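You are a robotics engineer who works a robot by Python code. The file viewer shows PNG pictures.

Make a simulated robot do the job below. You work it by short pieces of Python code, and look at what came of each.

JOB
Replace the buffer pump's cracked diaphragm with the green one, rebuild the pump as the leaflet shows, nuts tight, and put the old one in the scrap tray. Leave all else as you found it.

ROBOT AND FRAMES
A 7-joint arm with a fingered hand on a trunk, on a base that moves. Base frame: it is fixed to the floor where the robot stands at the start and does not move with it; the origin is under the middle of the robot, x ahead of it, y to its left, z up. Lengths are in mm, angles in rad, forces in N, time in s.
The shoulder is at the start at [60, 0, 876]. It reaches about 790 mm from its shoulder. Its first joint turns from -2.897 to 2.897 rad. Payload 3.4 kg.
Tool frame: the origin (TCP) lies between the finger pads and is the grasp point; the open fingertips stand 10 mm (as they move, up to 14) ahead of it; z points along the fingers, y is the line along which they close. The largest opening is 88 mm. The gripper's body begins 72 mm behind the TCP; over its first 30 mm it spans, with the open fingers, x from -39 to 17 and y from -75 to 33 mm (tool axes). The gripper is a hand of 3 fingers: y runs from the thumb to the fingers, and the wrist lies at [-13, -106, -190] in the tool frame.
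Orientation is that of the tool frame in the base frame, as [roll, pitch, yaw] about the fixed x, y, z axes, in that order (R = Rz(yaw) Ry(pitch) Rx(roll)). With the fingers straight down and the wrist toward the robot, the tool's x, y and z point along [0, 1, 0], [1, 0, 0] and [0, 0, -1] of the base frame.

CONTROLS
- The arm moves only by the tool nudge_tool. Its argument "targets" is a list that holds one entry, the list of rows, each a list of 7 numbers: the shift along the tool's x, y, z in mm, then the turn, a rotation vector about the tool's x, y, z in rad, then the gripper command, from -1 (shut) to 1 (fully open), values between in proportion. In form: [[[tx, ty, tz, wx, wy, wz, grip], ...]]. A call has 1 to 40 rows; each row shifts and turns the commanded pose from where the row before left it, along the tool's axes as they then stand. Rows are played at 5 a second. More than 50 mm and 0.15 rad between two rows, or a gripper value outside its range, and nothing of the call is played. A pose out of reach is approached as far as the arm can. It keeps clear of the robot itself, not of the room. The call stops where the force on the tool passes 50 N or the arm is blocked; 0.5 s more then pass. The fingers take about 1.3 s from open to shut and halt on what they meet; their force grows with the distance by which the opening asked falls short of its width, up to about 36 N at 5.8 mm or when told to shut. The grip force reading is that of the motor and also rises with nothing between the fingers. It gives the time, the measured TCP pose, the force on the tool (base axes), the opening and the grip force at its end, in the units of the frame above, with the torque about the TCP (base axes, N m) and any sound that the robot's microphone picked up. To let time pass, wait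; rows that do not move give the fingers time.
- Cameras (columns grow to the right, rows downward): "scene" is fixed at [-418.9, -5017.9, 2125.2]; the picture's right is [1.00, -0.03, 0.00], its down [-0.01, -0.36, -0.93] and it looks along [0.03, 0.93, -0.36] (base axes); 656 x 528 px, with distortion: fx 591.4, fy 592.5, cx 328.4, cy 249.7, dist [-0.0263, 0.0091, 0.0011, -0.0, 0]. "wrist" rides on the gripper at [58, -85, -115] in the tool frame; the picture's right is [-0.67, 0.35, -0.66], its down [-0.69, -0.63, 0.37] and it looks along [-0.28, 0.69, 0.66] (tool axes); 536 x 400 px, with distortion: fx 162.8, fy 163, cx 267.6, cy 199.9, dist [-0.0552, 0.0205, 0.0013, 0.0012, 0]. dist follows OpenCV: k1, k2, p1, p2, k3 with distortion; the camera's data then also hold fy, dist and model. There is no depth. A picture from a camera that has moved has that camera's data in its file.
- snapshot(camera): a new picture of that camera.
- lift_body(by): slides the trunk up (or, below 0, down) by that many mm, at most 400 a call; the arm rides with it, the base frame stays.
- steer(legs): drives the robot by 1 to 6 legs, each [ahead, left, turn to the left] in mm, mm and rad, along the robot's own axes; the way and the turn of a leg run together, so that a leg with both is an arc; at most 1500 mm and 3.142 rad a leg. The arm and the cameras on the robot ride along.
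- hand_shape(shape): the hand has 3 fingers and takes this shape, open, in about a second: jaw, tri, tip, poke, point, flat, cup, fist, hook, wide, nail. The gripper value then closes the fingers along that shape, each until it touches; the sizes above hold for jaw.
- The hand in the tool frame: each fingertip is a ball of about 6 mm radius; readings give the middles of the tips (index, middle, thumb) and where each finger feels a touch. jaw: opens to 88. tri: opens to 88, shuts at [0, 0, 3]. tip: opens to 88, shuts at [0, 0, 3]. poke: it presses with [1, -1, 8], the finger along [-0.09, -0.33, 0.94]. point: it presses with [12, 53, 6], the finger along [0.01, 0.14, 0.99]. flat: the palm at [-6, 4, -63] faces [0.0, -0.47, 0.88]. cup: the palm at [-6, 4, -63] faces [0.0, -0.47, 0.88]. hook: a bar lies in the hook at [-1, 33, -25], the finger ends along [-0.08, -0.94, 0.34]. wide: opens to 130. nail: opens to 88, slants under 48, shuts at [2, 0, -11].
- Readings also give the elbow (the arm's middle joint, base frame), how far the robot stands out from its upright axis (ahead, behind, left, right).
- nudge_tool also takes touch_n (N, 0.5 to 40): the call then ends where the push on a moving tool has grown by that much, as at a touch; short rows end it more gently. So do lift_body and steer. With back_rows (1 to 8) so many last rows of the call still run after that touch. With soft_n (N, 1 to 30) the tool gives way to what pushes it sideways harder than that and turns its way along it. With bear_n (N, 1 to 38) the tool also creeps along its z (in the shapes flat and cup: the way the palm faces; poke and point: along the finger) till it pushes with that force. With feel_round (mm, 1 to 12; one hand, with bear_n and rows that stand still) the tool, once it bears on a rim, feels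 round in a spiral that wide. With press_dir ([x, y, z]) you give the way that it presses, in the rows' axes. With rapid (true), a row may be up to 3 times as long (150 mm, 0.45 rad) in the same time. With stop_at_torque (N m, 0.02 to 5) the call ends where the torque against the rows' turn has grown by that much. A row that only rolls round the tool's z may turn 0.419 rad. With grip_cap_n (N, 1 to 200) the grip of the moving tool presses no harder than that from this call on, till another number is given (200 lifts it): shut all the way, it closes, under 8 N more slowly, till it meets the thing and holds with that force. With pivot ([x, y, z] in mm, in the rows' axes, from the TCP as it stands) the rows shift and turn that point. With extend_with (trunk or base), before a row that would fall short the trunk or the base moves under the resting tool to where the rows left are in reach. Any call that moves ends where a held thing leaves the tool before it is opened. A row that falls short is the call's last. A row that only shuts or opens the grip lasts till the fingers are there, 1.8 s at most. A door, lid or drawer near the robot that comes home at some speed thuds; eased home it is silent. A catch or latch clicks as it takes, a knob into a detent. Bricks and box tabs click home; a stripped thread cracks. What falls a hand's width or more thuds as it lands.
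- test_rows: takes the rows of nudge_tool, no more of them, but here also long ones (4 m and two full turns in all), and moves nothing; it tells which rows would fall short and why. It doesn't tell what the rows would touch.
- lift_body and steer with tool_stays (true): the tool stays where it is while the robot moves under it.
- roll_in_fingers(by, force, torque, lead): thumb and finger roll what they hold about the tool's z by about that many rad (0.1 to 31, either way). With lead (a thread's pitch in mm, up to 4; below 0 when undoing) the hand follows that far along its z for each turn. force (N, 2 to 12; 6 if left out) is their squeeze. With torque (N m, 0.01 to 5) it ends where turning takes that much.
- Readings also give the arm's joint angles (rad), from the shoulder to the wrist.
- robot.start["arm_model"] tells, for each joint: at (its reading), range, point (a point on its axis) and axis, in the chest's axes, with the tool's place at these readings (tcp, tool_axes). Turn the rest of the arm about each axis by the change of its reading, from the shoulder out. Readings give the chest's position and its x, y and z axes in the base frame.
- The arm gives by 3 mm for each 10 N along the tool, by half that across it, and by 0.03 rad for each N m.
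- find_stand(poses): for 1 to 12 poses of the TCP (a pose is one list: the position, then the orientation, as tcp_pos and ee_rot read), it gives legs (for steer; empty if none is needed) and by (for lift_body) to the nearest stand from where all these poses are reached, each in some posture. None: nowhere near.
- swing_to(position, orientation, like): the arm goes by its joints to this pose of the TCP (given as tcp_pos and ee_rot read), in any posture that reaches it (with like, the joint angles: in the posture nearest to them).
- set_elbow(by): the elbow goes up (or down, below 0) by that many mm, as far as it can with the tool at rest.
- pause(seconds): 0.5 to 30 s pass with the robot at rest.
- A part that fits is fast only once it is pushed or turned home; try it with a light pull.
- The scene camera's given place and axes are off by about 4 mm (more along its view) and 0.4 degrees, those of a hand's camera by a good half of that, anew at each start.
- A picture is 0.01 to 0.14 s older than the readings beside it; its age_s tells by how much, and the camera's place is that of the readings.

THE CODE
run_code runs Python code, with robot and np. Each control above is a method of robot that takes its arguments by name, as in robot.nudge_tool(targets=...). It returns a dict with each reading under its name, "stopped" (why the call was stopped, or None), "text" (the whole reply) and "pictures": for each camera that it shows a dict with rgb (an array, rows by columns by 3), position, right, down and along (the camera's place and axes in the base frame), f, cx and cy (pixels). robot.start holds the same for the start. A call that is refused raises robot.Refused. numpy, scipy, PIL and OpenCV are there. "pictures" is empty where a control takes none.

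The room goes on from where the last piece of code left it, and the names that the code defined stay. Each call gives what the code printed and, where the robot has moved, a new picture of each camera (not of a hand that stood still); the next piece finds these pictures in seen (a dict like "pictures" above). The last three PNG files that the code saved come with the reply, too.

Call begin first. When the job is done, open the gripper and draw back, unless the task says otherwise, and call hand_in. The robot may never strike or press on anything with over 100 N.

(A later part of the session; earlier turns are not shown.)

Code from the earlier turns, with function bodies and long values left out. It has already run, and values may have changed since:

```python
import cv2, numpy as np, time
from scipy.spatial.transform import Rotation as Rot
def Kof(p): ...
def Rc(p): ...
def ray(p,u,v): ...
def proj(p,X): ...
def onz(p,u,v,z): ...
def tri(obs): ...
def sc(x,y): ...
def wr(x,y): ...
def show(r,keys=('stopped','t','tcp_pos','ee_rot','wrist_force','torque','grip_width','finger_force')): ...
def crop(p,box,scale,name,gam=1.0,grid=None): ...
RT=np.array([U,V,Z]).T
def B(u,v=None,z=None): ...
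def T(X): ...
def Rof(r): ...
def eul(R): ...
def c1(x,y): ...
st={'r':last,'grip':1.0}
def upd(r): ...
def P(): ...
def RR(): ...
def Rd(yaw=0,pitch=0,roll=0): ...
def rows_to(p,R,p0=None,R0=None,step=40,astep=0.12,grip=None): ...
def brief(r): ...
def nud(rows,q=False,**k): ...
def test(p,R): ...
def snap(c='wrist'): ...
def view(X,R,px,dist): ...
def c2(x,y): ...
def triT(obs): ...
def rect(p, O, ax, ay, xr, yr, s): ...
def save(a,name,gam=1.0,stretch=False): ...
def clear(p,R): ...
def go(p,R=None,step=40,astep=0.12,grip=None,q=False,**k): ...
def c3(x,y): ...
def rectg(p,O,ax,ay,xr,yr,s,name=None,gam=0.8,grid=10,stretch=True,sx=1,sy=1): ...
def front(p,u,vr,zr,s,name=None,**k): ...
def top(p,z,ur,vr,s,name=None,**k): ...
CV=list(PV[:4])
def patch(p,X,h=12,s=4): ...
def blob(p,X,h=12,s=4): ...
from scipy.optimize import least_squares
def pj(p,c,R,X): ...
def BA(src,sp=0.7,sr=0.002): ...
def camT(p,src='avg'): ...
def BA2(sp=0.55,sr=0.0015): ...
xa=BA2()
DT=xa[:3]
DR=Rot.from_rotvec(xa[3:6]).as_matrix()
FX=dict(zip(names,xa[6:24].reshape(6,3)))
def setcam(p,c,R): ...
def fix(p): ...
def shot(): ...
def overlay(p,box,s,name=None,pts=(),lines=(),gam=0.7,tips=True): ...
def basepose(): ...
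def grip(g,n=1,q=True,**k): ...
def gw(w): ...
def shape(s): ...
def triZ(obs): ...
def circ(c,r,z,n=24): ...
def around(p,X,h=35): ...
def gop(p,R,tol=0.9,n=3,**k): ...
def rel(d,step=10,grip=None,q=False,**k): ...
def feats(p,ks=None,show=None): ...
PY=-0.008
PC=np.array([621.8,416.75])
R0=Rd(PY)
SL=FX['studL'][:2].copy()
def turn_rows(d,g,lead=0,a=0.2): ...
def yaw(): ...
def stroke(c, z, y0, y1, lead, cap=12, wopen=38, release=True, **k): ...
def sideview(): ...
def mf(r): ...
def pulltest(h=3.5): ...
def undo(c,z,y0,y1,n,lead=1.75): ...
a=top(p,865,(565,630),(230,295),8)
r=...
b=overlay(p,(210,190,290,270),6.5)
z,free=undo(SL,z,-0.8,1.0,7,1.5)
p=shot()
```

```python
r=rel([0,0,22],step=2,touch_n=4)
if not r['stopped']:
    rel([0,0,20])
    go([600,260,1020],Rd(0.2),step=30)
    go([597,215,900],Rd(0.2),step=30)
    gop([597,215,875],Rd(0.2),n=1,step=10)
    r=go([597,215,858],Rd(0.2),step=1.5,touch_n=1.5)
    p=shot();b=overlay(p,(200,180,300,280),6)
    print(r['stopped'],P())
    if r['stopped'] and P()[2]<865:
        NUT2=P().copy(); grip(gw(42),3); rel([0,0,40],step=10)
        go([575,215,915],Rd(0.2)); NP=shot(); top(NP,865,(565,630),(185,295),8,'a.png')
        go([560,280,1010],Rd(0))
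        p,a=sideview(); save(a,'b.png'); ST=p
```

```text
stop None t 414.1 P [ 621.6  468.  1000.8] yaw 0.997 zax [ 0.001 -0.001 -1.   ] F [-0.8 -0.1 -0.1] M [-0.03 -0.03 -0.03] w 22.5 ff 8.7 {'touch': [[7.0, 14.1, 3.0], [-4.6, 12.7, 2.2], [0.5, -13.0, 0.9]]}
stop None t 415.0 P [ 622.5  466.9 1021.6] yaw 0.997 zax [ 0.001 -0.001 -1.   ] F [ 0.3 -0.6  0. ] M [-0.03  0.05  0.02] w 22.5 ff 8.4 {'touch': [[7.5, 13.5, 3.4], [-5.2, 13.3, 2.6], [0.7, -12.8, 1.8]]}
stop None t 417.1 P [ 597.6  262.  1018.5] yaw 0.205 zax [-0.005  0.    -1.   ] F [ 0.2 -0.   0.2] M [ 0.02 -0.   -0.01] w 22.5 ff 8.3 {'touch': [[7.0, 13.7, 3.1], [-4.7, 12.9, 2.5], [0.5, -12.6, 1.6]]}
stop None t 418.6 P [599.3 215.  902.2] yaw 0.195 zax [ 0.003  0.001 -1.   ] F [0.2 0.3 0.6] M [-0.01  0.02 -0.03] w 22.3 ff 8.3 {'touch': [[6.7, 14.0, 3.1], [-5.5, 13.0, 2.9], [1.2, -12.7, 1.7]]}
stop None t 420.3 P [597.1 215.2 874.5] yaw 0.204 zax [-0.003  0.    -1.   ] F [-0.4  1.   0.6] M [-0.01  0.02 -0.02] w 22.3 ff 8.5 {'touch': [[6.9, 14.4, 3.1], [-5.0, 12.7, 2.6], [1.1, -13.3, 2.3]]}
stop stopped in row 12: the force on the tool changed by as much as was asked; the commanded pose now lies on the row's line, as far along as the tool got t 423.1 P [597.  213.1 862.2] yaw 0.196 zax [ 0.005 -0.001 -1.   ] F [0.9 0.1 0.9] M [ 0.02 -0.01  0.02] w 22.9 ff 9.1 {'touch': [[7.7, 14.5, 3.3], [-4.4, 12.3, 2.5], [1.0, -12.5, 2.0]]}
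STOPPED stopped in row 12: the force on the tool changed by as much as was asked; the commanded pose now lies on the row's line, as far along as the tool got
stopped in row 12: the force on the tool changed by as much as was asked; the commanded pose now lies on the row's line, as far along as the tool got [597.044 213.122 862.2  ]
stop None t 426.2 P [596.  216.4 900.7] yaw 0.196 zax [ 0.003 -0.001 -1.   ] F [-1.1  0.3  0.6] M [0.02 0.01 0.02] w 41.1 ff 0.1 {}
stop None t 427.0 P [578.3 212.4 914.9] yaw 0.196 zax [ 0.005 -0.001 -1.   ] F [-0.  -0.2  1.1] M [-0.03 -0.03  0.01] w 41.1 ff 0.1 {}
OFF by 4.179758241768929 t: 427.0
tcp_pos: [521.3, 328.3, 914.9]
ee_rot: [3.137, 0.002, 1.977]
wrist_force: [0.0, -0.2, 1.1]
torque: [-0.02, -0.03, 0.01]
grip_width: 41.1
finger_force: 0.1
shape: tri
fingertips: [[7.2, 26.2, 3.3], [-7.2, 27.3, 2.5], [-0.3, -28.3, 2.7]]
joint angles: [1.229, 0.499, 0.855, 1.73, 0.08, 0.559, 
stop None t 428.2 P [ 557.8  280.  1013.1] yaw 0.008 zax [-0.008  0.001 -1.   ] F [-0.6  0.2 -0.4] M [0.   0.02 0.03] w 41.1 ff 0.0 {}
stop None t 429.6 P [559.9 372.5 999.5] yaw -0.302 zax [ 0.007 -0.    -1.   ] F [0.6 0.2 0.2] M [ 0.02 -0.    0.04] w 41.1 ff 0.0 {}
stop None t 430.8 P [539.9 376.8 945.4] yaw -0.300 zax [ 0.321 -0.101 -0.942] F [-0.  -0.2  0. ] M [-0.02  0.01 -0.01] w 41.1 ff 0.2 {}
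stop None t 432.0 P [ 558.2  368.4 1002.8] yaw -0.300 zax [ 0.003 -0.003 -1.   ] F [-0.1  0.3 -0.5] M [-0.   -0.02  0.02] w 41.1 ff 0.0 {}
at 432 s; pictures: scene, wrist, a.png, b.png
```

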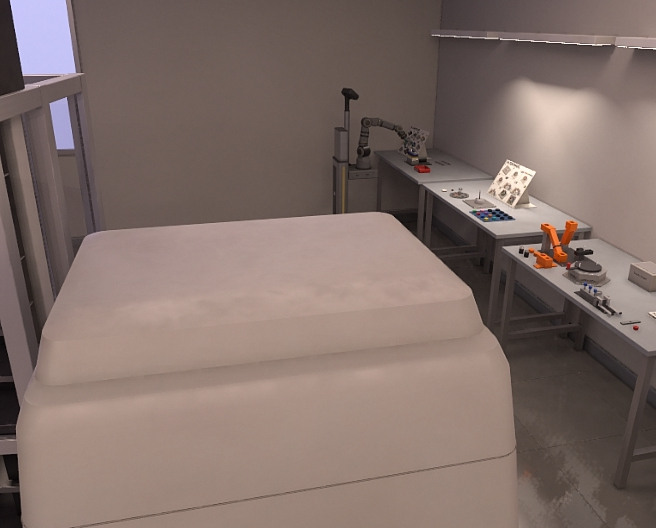

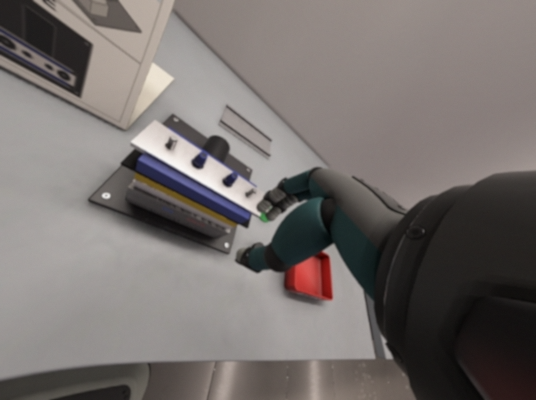

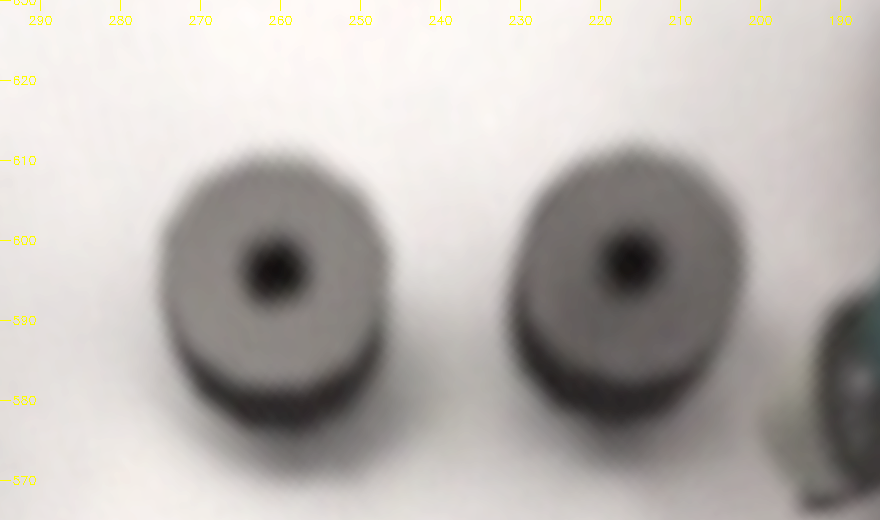

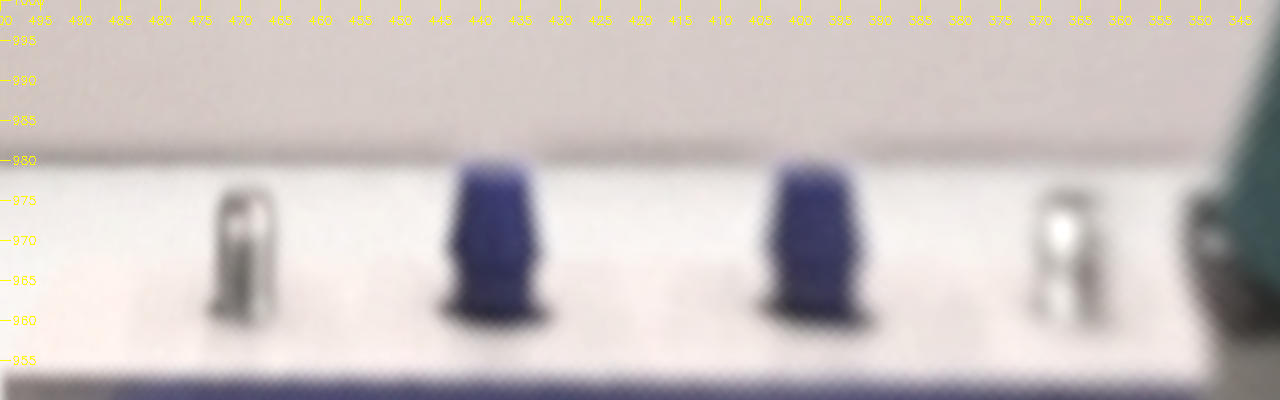

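```python
grip(gw(76),2,grip_cap_n=200)
go([*PC,1010],R0); gop([*PC,985],R0,n=1)
r=go([*PC,949],R0,step=5,touch_n=3)
gop([*PC,949],R0)
A0=shot()
def box(c,yw,hl,hw,z):
    Rz=Rot.from_euler('z',yw).as_matrix()
    return np.array([[c[0],c[1],z]+Rz@[a*hw,b*hl,0] for a,b in((-1,-1),(-1,1),(1,1),(1,-1),(-1,-1))])
overlay(A0,(60,80,340,330),4.5,'a.png',lines=[box(PC,PY,79,21,960),box(PC,PY,65,28,934),box(PC,PY,65,28,916),box(PC,PY,65,28,900),box(PC,PY,79,28,934)],pts=list(FX.values()))
```

```text
stop None t 434.1 P [ 622.8  415.3 1012. ] yaw -0.011 zax [-0.005  0.001 -1.   ] F [-0.2 -0.1 -0.4] M [-0.01 -0.01  0.01] w 75.7 ff 0.0 {}
stop None t 435.8 P [621.8 416.3 983.4] yaw -0.004 zax [ 0.002  0.003 -1.   ] F [-0.5 -0.1  0.1] M [-0.02  0.01  0.03] w 75.7 ff 0.2 {}
stop None t 437.7 P [623.7 416.2 949. ] yaw -0.008 zax [-0.002 -0.002 -1.   ] F [ 0.3 -0.6 -0.3] M [0.03 0.01 0.  ] w 75.7 ff 0.0 {}
stop None t 439.8 P [621.1 415.4 948.7] yaw -0.008 zax [-0.002 -0.002 -1.   ] F [1.5 0.2 0.2] M [-0.04  0.01  0.02] w 75.7 ff 0.1 {}
at 440 s; pictures: scene, wrist, a.png
```

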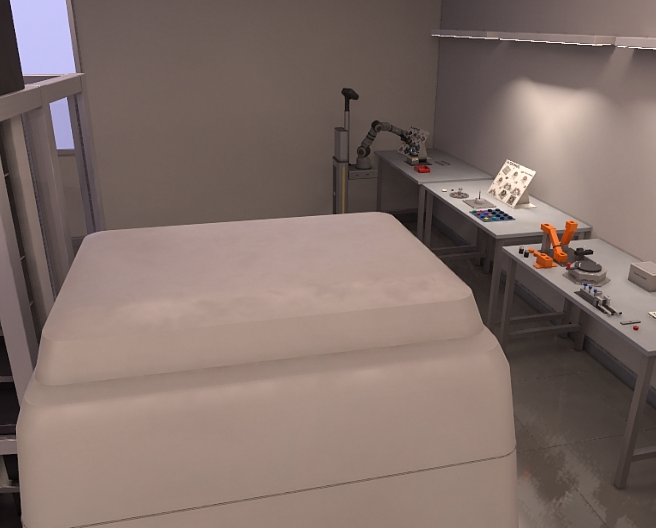

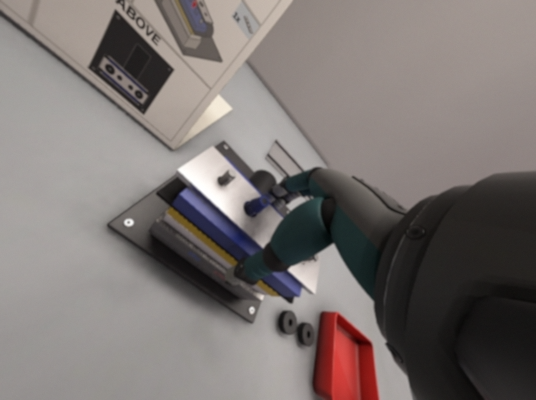

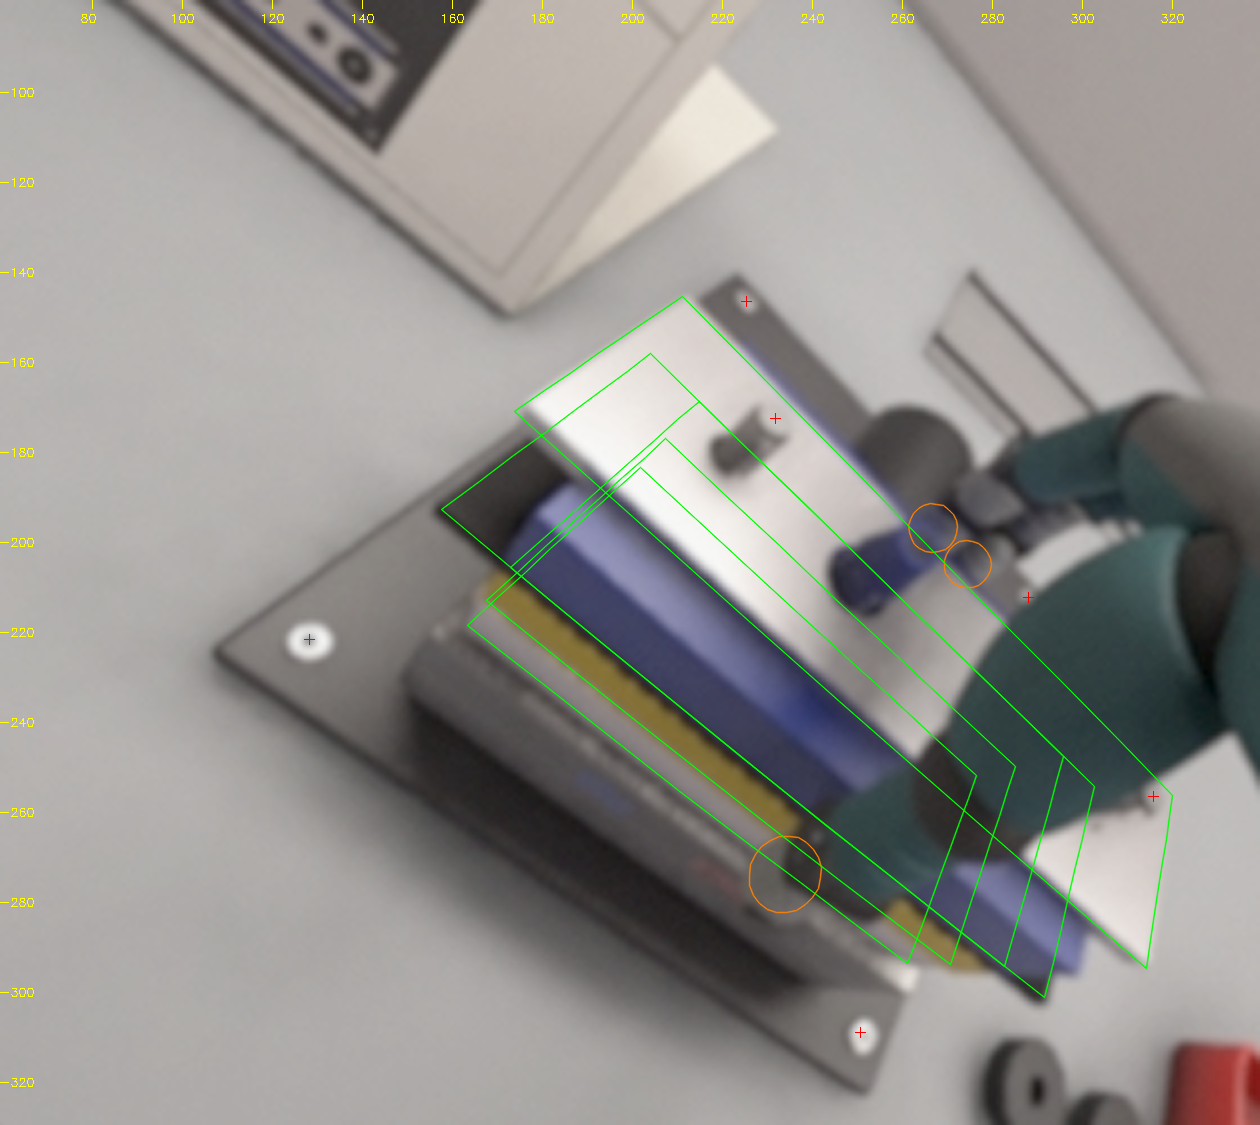

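```python
rel([0.5,1,-1])
grip(gw(62),1); grip(-1,4,q=False,grip_cap_n=20)
A1=shot()
for i in range(3):
    r=nud([[0,0,-1,0,0,0,-1]]*3+[[0,0,0,0,0,0,-1]]*3,touch_n=12); print(mf(r))
    if r['stopped']: break
A2=shot()
save(np.hstack([overlay(x,(140,130,330,320),3.6) for x in (A1,A2)]),'a.png')
```

```text
stop None t 440.4 P [623.6 415.8 945.4] yaw -0.008 zax [-0.002 -0.002 -1.   ] F [ 0.8  0.9 -0.3] M [ 0.02 -0.01  0.03] w 75.7 ff 0.0 {}
stop None t 443.3 P [622.9 415.2 947.3] yaw -0.010 zax [ 0.001 -0.002 -1.   ] F [ 0.4 -3.6  0.5] M [-0.03 -0.01 -0.09] w 43.5 ff 20.1 {'touch': [[7.1, 29.2, 2.9], [-6.1, 28.4, 7.0], [-0.1, -28.6, 2.7]]}
[[7.1, 29.2, 2.9], [-6.9, 30.3, 3.8], [-0.1, -28.4, 2.6]] {'touch': [[7.1, 29.2, 2.9], [-6.1, 28.4, 7.0], [-0.1, -28.6, 2.7]]}
stop None t 444.7 P [622.9 414.9 947.6] yaw -0.010 zax [-0.004 -0.002 -1.   ] F [ 0.3 -2.9 -4.1] M [-0.02 -0.03 -0.03] w 41.9 ff 19.9 {'touch': [[7.4, 29.3, 3.2], [-6.7, 28.8, 6.1], [-0.6, -29.0, 3.5]]}
[-0.2   -2.667 -3.42 ]
stop None t 446.1 P [621.6 414.1 950.9] yaw -0.010 zax [-0.004 -0.002 -1.   ] F [ 1.1 -3.  -2.6] M [-0.05  0.03 -0.06] w 42.0 ff 20.5 {'touch': [[7.0, 28.2, 3.4], [-7.0, 28.5, 6.6], [-0.1, -28.4, 3.0]]}
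[ 0.812 -3.097 -2.48 ]
stop None t 447.5 P [622.7 414.8 954.1] yaw -0.010 zax [-0.004 -0.002 -1.   ] F [ 1.1 -4.1 -2.7] M [-0.02  0.   -0.1 ] w 41.5 ff 20.1 {'touch': [[6.4, 29.1, 3.1], [-7.1, 29.0, 6.8], [0.5, -29.4, 3.3]]}
[ 0.493 -2.866 -3.75 ]
at 448 s; pictures: scene, wrist, a.png
```

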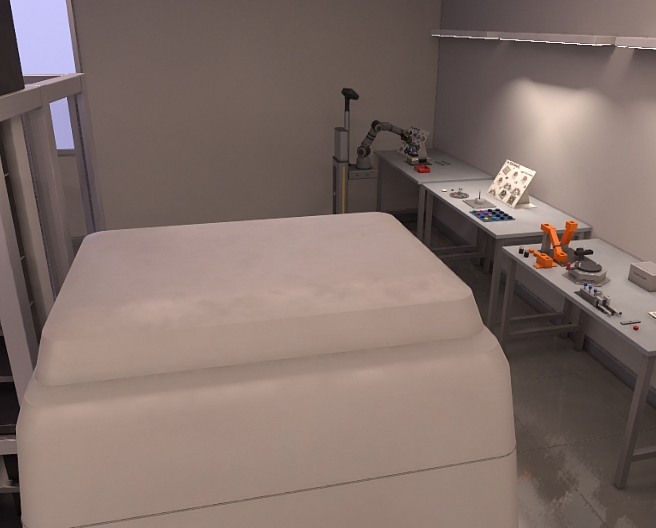

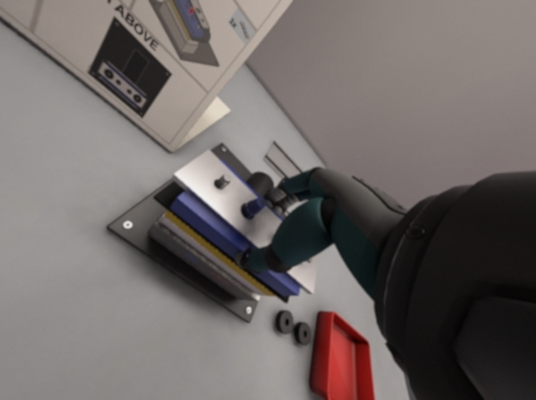

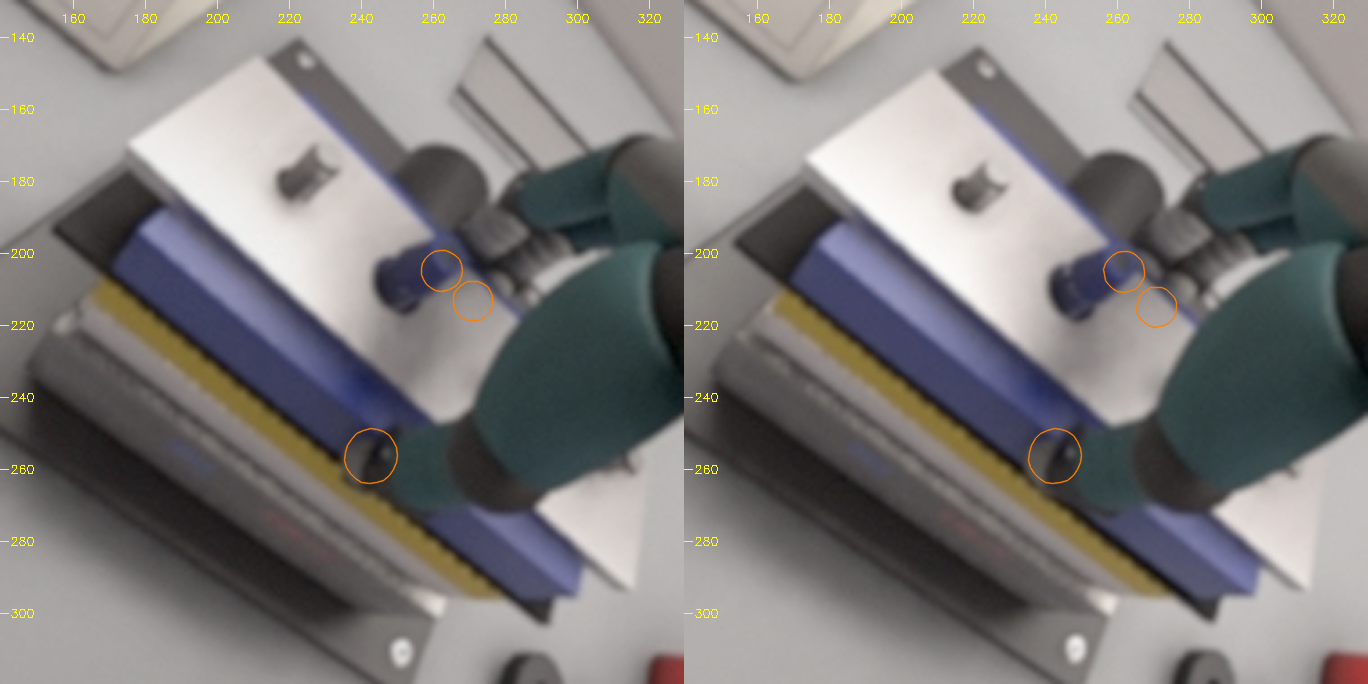

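```python
def mv(d=(0,0,0),dyaw=0,n=1,still=3,q=False,w=None,**k):
    R=RR(); wv=np.array([0,0,dyaw]) if w is None else np.array(w,float)
    rows=[[*map(float,R.T@np.array(d,float)/n),*map(float,R.T@wv/n),st['grip']]]*n+[[0,0,0,0,0,0,st['grip']]]*still
    r=nud(rows,q=True,**k)
    if not q:
        R=RR(); print(('STOP ' if r['stopped'] else '')+'P',P().round(1),'yaw %.3f'%yaw(),'z',R[:2,2].round(3),'F',mf(r).round(1),'M',T(r['torque']).round(2),'w',r['grip_width'],r['finger_force'],{k:r[k] for k in r if 'sound' in k or 'hear' in k}, (r['stopped'] or '')[:70])
    return r
mv([0,-1.2,0],-0.01)
AS=[shot()]
for i in range(6):
    r=mv([0,0,8],n=4,touch_n=8); AS.append(shot())
    if r['stopped']: break
ims=[overlay(x,(120,130,330,330),2.2,tips=False) for x in AS[1:]]
while len(ims)<6: ims.append(ims[-1]*0)
save(np.vstack([np.hstack(ims[:3]),np.hstack(ims[3:])]),'a.png')
```

```text
P [622.6 415.7 954.5] yaw -0.017 z [-0.003  0.001] F [ 0.2 -1.  -3.3] M [0.01 0.01 0.  ] w 41.5 19.8 {} 
P [622.4 416.  964.1] yaw -0.017 z [-0.003  0.001] F [ 0.1 -0.9 -3.2] M [-0.02 -0.03 -0.01] w 41.5 20.0 {} 
P [623.1 413.9 970.7] yaw -0.017 z [-0.003  0.001] F [ 0.2 -2.2 -3.1] M [-0.   -0.01  0.02] w 41.5 19.9 {} 
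STOP P [622.5 415.6 980. ] yaw -0.017 z [-0.003  0.001] F [-3.1 -1.4 -0.6] M [-0.02 -0.04 -0.03] w 12.5 20.3 {} stopped in row 7: the force on the tool changed by as much as was aske
at 454 s; pictures: scene, wrist, a.png
```

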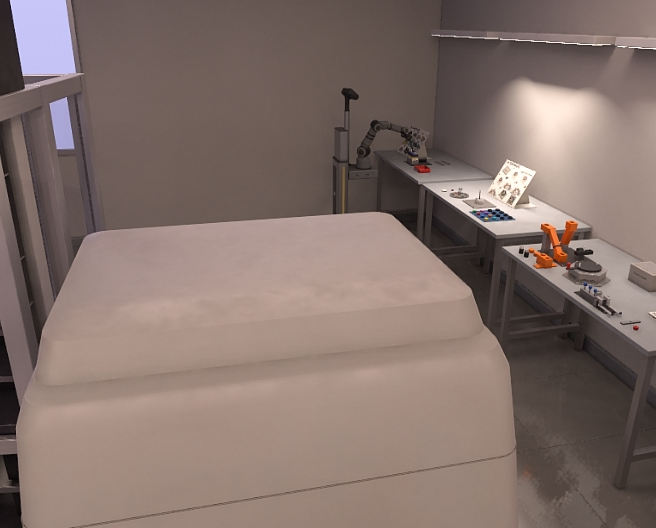

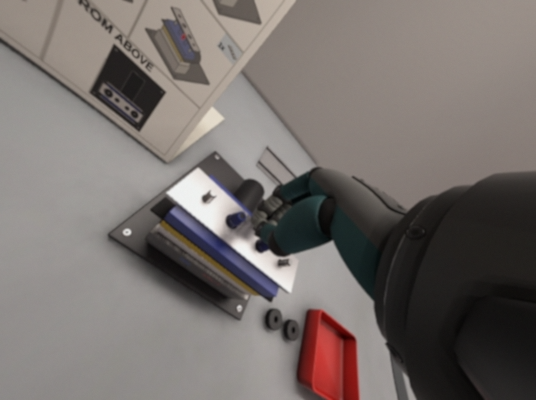

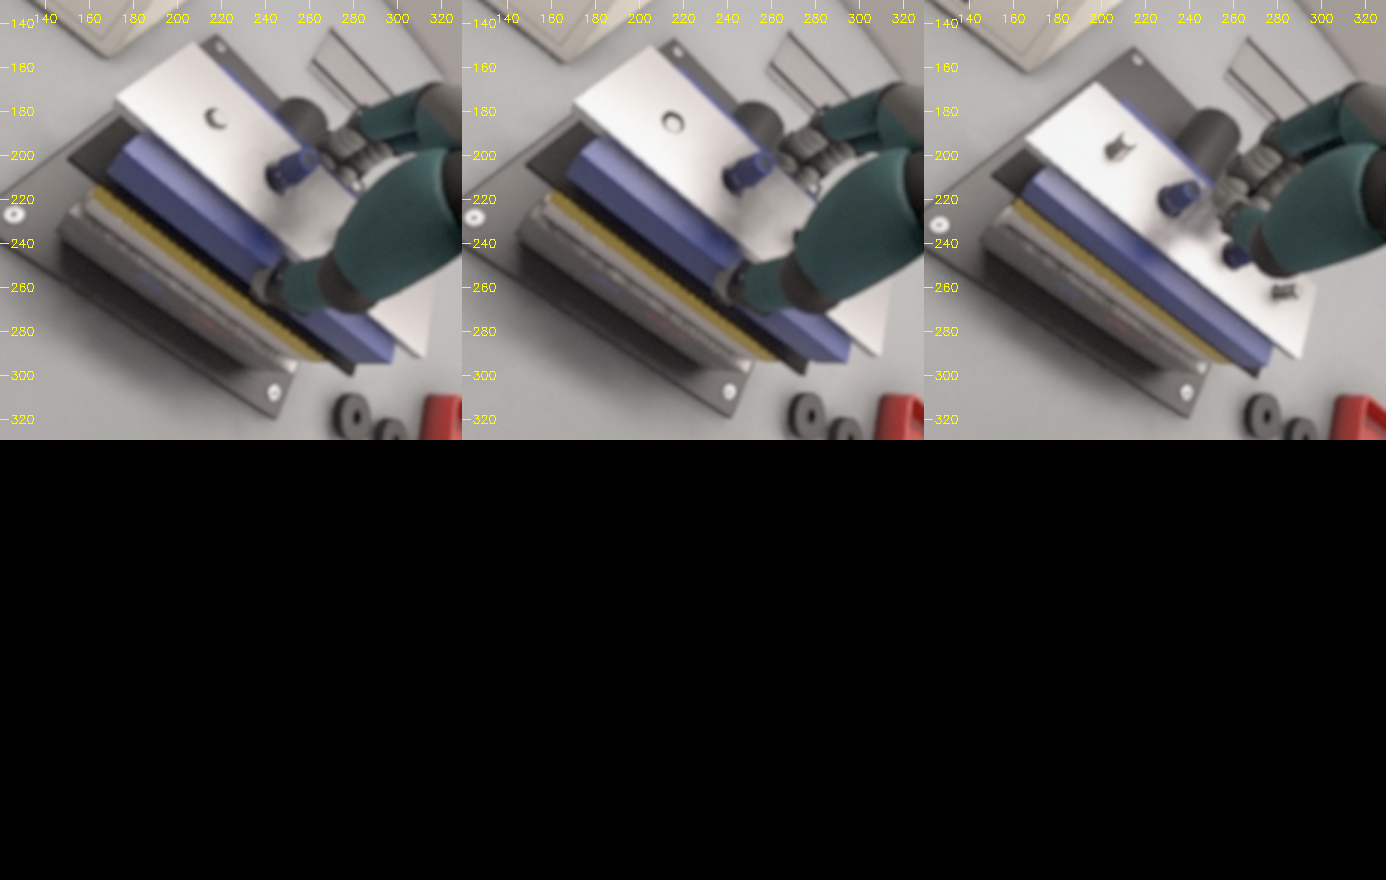

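```python
print(st['r']['text'])
grip(gw(76),3)
mv([0,0,15],n=2)
gop([*PC,990],R0,n=1)
p=shot()
overlay(p,(100,120,330,340),5,'a.png',lines=[box(PC,PY,79,21,960),box(PC,PY,65,28,934),box(PC,PY,79,28,934)],pts=list(FX.values()))
ims=[overlay(x,(160,135,240,225),3.4,tips=False) for x in [A0,A1,A2]+AS[:3]]
ims2=[overlay(x,(220,230,300,305),3.4,tips=False) for x in [A0,A1,A2]+AS[:3]]
save(np.vstack([np.hstack(ims),np.hstack(ims2)]),'b.png')
for x in [A0,A1,A2]+AS[:3]: print(x['tcp'].round(1),x['tips'].tolist())
```

```text
t: 453.4
tcp_pos: [522.2, 536.2, 980.0]
ee_rot: [-3.139, -0.001, 1.764]
wrist_force: [0.9, 0.0, 0.2]
mean force: [-2.69, -2.03, -0.58]
torque: [-0.01, -0.04, -0.03]
grip_width: 12.5
finger_force: 20.3
shape: tri
fingertips: [[7.4, 9.7, 1.1], [-7.5, 6.4, -0.5], [2.4, 3.5, -4.2]]
joint angles: [0.775, 0.351, 0.969, 1.698, -0.583, 0.646, 0.454]
elbow: [144.1, 371.4, 1238.0]
joints allow a turn about the tool's z of: [1.92, -1.745]
trunk travel left (down, up): [-472.0, 118.0]
robot x, y, heading: [-20.4, 394.1, 0.217]
stands out: [603.0, 260.0, 276.0, 274.0]
chest position: [-20.2, 393.5, 997.6]
chest axes: [[0.9769, 0.2136, 0.0002], [-0.2136, 0.9769, -0.0005], [-0.0003, 0.0004, 1.0]]
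stopped in row 7: the force on the tool changed by as much as was asked; the commanded pose now lies on the row's line, as far along as the tool got
P [622.9 414.4 995.9] yaw -0.017 z [-0.003  0.001] F [-0.2  0.   0.4] M [ 0.01 -0.01  0.01] w 75.7 0.0 {} 
stop None t 457.2 P [621.2 417.1 989.9] yaw -0.008 zax [-0.002  0.001 -1.   ] F [ 0.1 -0.7 -0.1] M [-0.03 -0.   -0.03] w 75.7 ff 0.2 {}
[621.8 415.4 947.2] [[6.9, 43.0, 3.1], [-6.8, 44.1, 4.3], [-0.1, -44.0, 1.8]]
[622.6 415.1 946.3] [[7.1, 29.2, 2.9], [-6.9, 30.3, 3.8], [-0.1, -28.4, 2.6]]
[622.5 415.5 953.6] [[7.2, 29.0, 3.4], [-7.9, 28.7, 4.1], [-0.1, -28.4, 2.6]]
[622.8 415.4 954.4] [[6.7, 27.9, 2.8], [-6.7, 28.7, 3.2], [-0.1, -28.4, 2.6]]
[622.1 415.9 964.1] [[6.7, 27.9, 2.8], [-6.7, 28.7, 3.2], [-0.1, -28.4, 2.6]]
[622.5 414.1 970.6] [[6.7, 27.9, 2.8], [-7.2, 29.0, 2.6], [-0.1, -28.4, 2.6]]
at 457 s; pictures: scene, wrist, a.png, b.png
```

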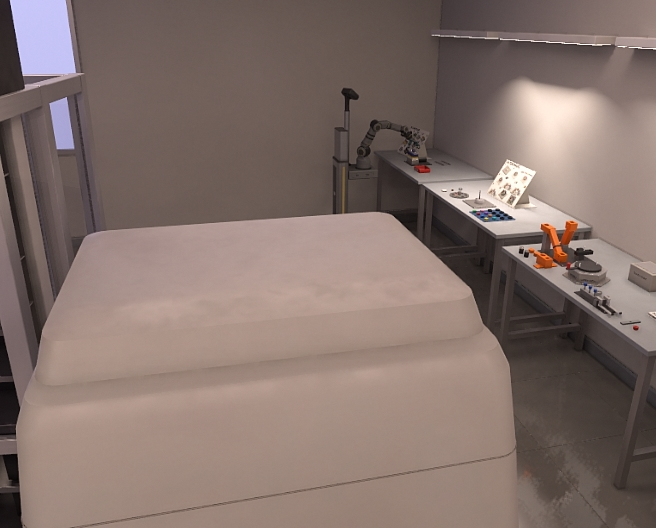

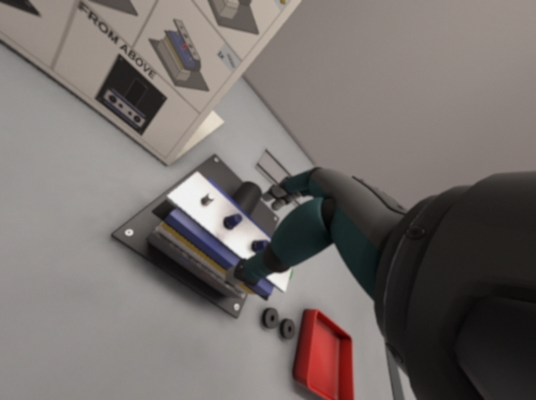

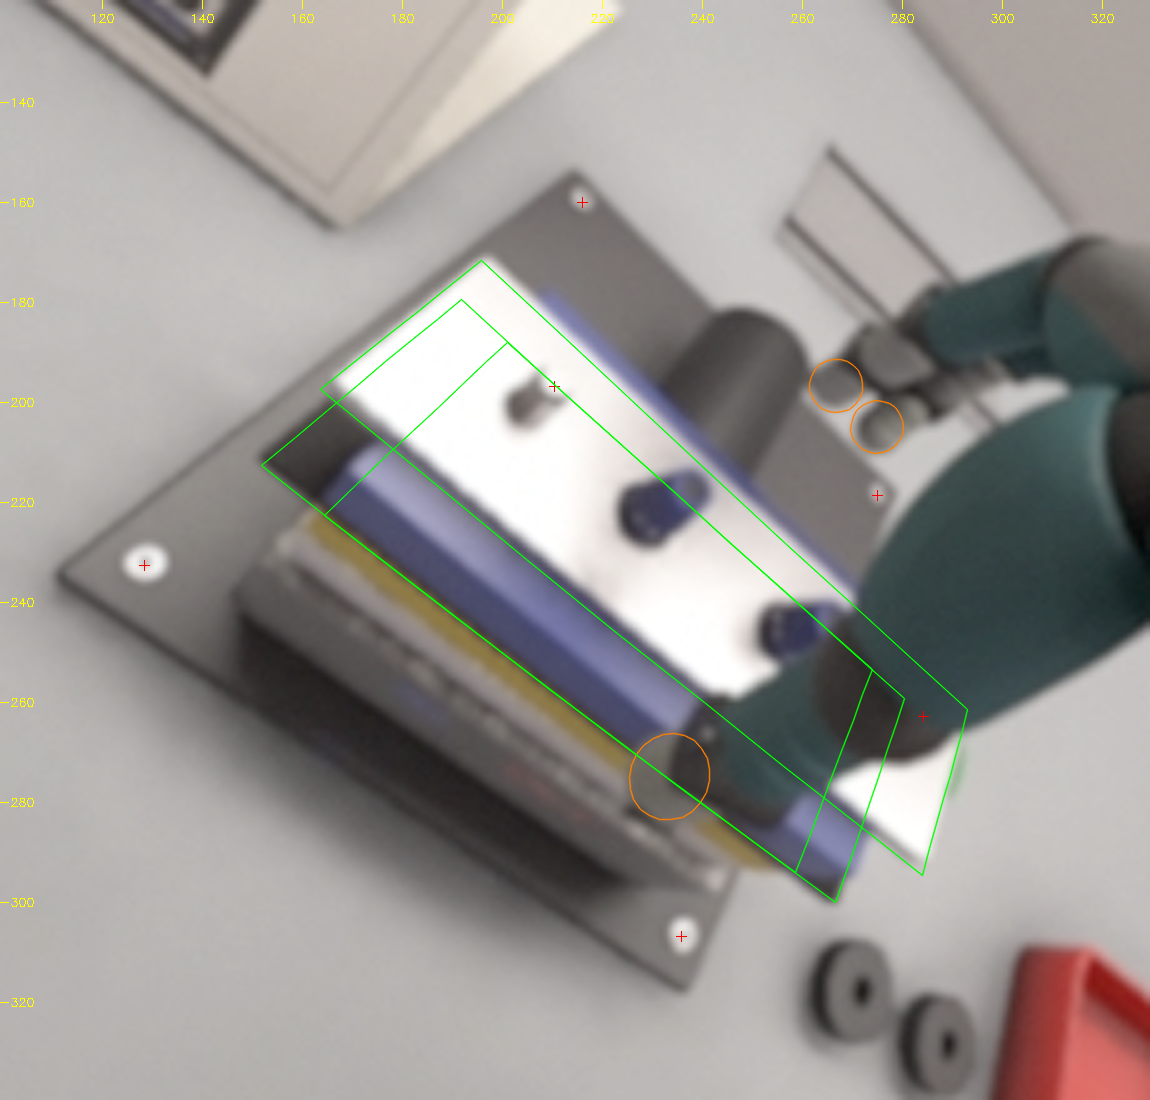

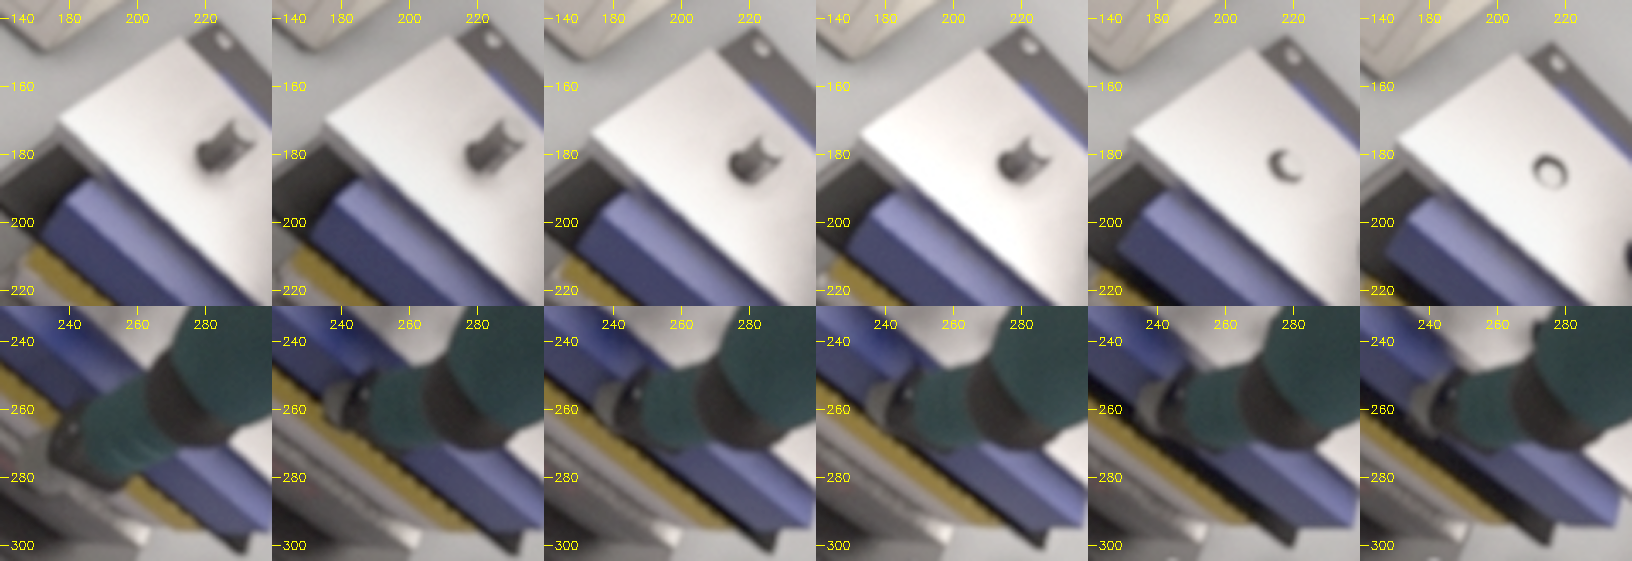

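```python
from scipy.ndimage import map_coordinates, gaussian_filter
def seg(a,b,n): return [(np.array(a,float)+(np.array(b,float)-a)*t,(np.array(b,float)-a)/np.linalg.norm(np.array(b,float)-a)) for t in np.linspace(0,1,n)]
def pjT(p,X): return pj(p,T(p['position']),RT.T@Rc(p),X)
def edgefit(p,model,c0,R0_,win=4,iters=4,prior=(3,3,3,.03,.03,.03),mask=None,draw=None,box_=None,s=4):
    img=(p['rgb']/255.)**0.6
    img=np.dstack([gaussian_filter(img[...,i],0.6) for i in range(3)])
    Xm=np.array([m[0] for m in model]);Dm=np.array([m[1] for m in model]);x=np.zeros(6)
    def pose(x): return np.array(c0)+x[:3],Rot.from_rotvec(x[3:]).as_matrix()@R0_
    for it in range(iters):
        c,R=pose(x);uv=pjT(p,c+Xm@R.T);d=pjT(p,c+(Xm+Dm*0.5)@R.T)-uv;d/=np.linalg.norm(d,axis=1)[:,None];nn=np.c_[-d[:,1],d[:,0]]
        w=max(1.5,win*(0.6**it));ts=np.arange(-w-.5,w+.6,0.25)
        pr=0
        for o in(-1,0,1):
            Q=uv[:,None]+nn[:,None]*ts[None,:,None]+o*d[:,None]
            pr=pr+np.stack([map_coordinates(img[...,i],[Q[...,1],Q[...,0]],order=1,mode='nearest') for i in range(3)],-1)/3
        g=np.linalg.norm(pr[:,4:]-pr[:,:-4],axis=2);tt=ts[2:-2]
        gw_=g*np.exp(-(tt/w)**2/3);k=gw_.argmax(1);ok=(k>0)&(k<len(tt)-1)&(g.max(1)>0.012)
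        ww=np.clip(g-0.75*g[np.arange(len(k)),k][:,None],0,None)*(abs(np.arange(len(tt))[None]-k[:,None])<=5)
        off=(ww*tt).sum(1)/(ww.sum(1)+1e-9);E=uv+nn*off[:,None]
        ok&=(uv[:,0]>3)&(uv[:,0]<532)&(uv[:,1]>3)&(uv[:,1]<396)
        if mask is not None: ok&=~mask(uv)
        def res(x):
            c,R=pose(x);return np.r_[(((pjT(p,c+Xm@R.T)-E)*nn).sum(1)/0.4)[ok],x/np.array(prior)]
        sol=least_squares(res,x,loss='soft_l1',x_scale=np.array(prior));x=sol.x
    c,R=pose(x);rms=np.median(abs(sol.fun[:ok.sum()]))*0.4
    a=None
    if draw:
        bx=box_ or (130,110,340,330);a=overlay(p,bx,s,tips=False)
        for q,e,o in zip(pjT(p,c+Xm@R.T),E,ok):
            cv2.circle(a,tuple(((q-bx[:2]+.5)*s).astype(int).tolist()),1,(0,255,0),-1)
            if o: cv2.circle(a,tuple(((e-bx[:2]+.5)*s).astype(int).tolist()),2,(255,0,0),1)
    return c,R,rms,a
def thumbmask(uv):
    poly=np.array([[230,250],[258,238],[262,200],[250,190],[300,160],[536,150],[536,400],[360,280],[330,245],[290,275],[255,285],[228,280]],np.float32)
    return np.array([cv2.pointPolygonTest(poly,(float(a),float(b)),False)>=0 for a,b in uv])
MA=seg([-20.5,76,26],[-20.5,-76,26],30)+seg([-18,78,26],[18,78,26],10)+seg([-18,-78,26],[10,-78,26],6)+seg([20.5,76,26],[20.5,20,26],10)+seg([-28,62,0.5],[-28,-62,0.5],24)+seg([-28,62,18.5],[-28,-62,18.5],24)+seg([-28,65,3],[-28,65,16],4)+seg([-28,-65,3],[-28,-65,16],4)
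Rz=lambda a:Rot.from_euler('z',a).as_matrix()
ims=[]
for x,dz in zip([A0,A1,A2]+AS[:3],[0,0,4,4.5,12,17]):
    c,R,rms,a=edgefit(x,MA,[*PC,934+dz],Rz(PY),mask=thumbmask,draw=True,s=3);ims.append(a)
    print((c-[*PC,934]).round(1),Rot.from_matrix(R).as_rotvec().round(3),'in tool',(x['R'].T@(c-x['tcp'])).round(1),round(rms,2))
save(np.hstack([ims[0],ims[-1]]),'a.png')
```

```text
[-4.5  0.5  3.8] [0.046 0.072 0.012] in tool [ 1.8 -4.5  9.4] 0.37
[-4.2  0.6  3.6] [0.043 0.072 0.018] in tool [ 2.2 -5.   8.7] 0.44
[-1.7  0.6  5.2] [-0.002  0.04  -0.001] in tool [ 1.9 -2.4 14.5] 0.22
[-5.2  0.8  8.4] [0.033 0.097 0.016] in tool [ 1.9 -6.2 12.1] 0.46
[-2.7  1.7 15.8] [0.008 0.052 0.004] in tool [ 2.5 -3.  14.3] 0.3
[-2.4  0.3 19.8] [0.016 0.051 0.013] in tool [ 2.8 -3.1 16.8] 0.25
at 457 s; pictures: a.png
```

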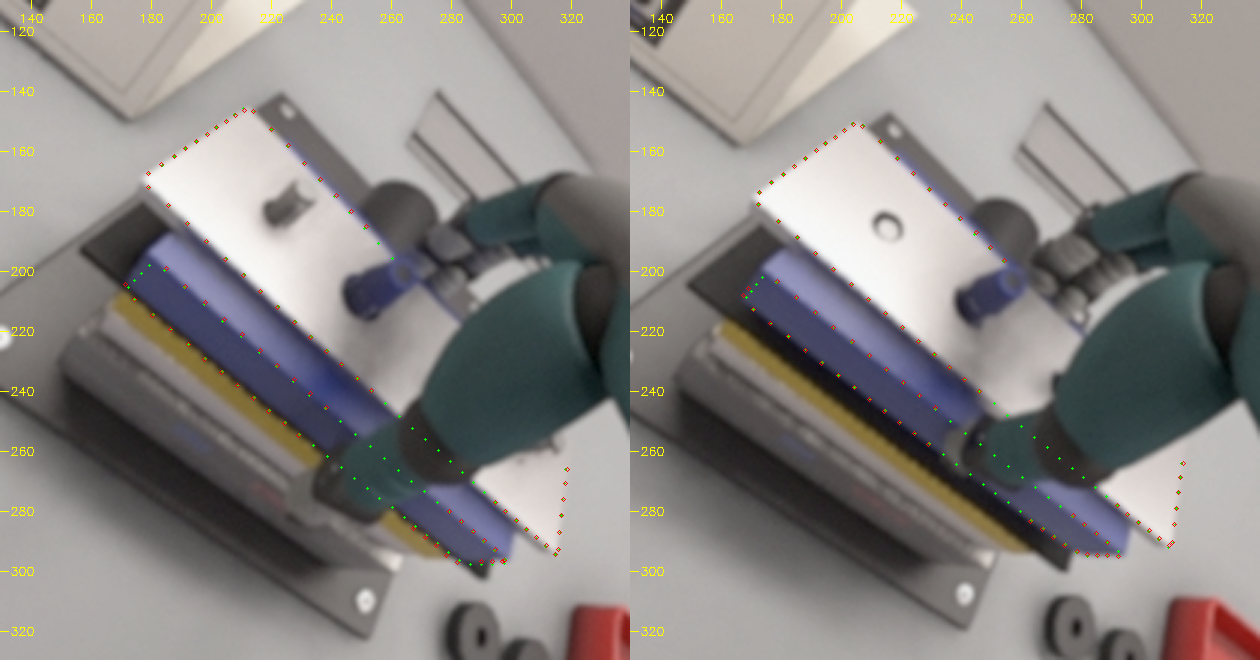

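```python
CF=[]
e_=xa[24:].reshape(-1,6)
for i,p in enumerate(CV):
    c,R=camT(p); CF.append(setcam(p,c+R@DT+e_[i,:3],Rot.from_rotvec(e_[i,3:]).as_matrix()@R@DR))
RP=Rz(PY);OP=np.array([*PC,0.])
def findedge(p,X,D,w=2.0):
    img=p.get('_g')
    if img is None:
        img=(p['rgb']/255.)**0.6;img=np.dstack([gaussian_filter(img[...,i],0.5) for i in range(3)]);p['_g']=img
    uv=pjT(p,X);d=pjT(p,X+D*0.5)-uv;d/=np.linalg.norm(d,axis=1)[:,None];nn=np.c_[-d[:,1],d[:,0]]
    ts=np.arange(-w-.5,w+.6,0.125);Q=uv[:,None]+nn[:,None]*ts[None,:,None]
    pr=np.stack([map_coordinates(img[...,i],[Q[...,1],Q[...,0]],order=3,mode='nearest') for i in range(3)],-1).mean(0)
    g=np.linalg.norm(pr[8:]-pr[:-8],axis=1);k=g.argmax()
    return uv+nn*ts[4:-4][k],nn,0<k<len(g)-1
def fitline(u0,z0,views,vs=(20,55),w=2.0):
    x=np.array([u0,z0],float)
    pts=lambda x:OP+np.array([[x[0],v,x[1]] for v in np.linspace(*vs,12)])@RP.T
    for it in range(3):
        ob=[(p,*findedge(p,pts(x),RP[:,1],w)) for p in views];ob=[o for o in ob if o[3]]
        s=least_squares(lambda x:np.array([((pjT(p,pts(x))-E)*nn).sum(1).mean() for p,E,nn,_ in ob]),x,loss='soft_l1',f_scale=0.3);x=s.x
    return x.round(1),len(ob),s.fun.round(1)
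vw=[CF[i] for i in (0,1,2,3,4,5,8,10,11,12,13)]
for n,(u0,z0) in dict(top_near=(-20,960),top_far=(20,960),head_top=(-28,956),head_far=(28,956),yel_top=(-28,932),yel_bot=(-28,916),cham_bot=(-28,900)).items():
    print(n,*fitline(u0,z0,vw,vs=(-10,30)))
```

```text
top_near [-20.3 960.1] 11 [ 0.1 -0.   0.   0.  -0.   0.1 -0.  -0.1  0.1 -0.1 -0. ]
top_far [ 20.8 961.1] 11 [-0.   0.1 -0.5  0.2 -0.  -0.  -0.  -0.   0.1 -0.3  0.1]
head_top [-28.3 953.4] 11 [ 0.1 -0.  -0.   0.1 -0.  -0.  -0.3 -0.   0.2  0.1  0.1]
head_far [ 30.1 952.8] 7 [-0.1  0.   0.1 -0.1  0.   1.9 -0.2]
yel_top [-28.9 931.2] 11 [ 0.3  0.2 -0.2  0.2 -0.1  0.  -0.1 -0.2  0.1 -0.1  0. ]
yel_bot [-27.1 915.5] 8 [-0.6 -0.7  0.1 -0.3  0.8  0.9 -0.2  0.4]
cham_bot [-29.5 902. ] 10 [-0.1  0.   0.1 -0.1  0.  -0.1 -0.1  0.2  0.2 -0. ]
at 457 s; pictures: none, as the robot has not moved
```

```python
MA=seg([-20.3,76,26],[-20.3,-76,26],30)+seg([-18,78.3,26],[18,78.3,26],10)+seg([-18,-78.3,26],[10,-78.3,26],6)+seg([20.8,76,27],[20.8,20,27],10)+seg([-28.3,62,19.4],[-28.3,-62,19.4],24)+seg([-28.3,65,3],[-28.3,65,16],5)+seg([-28.3,-65,3],[-28.3,-65,16],5)
ims=[]
for x,dz in zip([A0,A1,A2]+AS[:3],[0,0,4,4.5,12,17]):
    c,R,rms,a=edgefit(x,MA,[*PC,934+dz],Rz(PY),win=2.5,prior=(3,3,3,.01,.01,.03),mask=thumbmask,draw=True,s=3);ims.append(a)
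    print((c-[*PC,934]).round(1),Rot.from_matrix(R).as_rotvec().round(3),'in tool',(x['R'].T@(c-x['tcp'])).round(1),round(rms,2))
save(np.hstack([ims[0],ims[-1]]),'a.png')
```

```text
[-1.1  0.4  1. ] [-0.005  0.024 -0.021] in tool [ 1.8 -1.1 12.2] 0.15
[ 0.3  0.7 -0. ] [-0.024  0.007 -0.026] in tool [ 2.3 -0.5 12.4] 0.25
[0.  0.6 3.1] [-0.035  0.019 -0.019] in tool [ 1.9 -0.7 16.5] 0.23
[0.3 0.9 4. ] [-0.038  0.018 -0.021] in tool [ 2.2 -0.7 16.5] 0.19
[-0.7  1.6 13.6] [-0.029  0.026 -0.017] in tool [ 2.4 -1.  16.4] 0.16
[-0.5  0.2 17.6] [-0.022  0.026 -0.009] in tool [ 2.8 -1.2 19. ] 0.11
at 457 s; pictures: a.png
```

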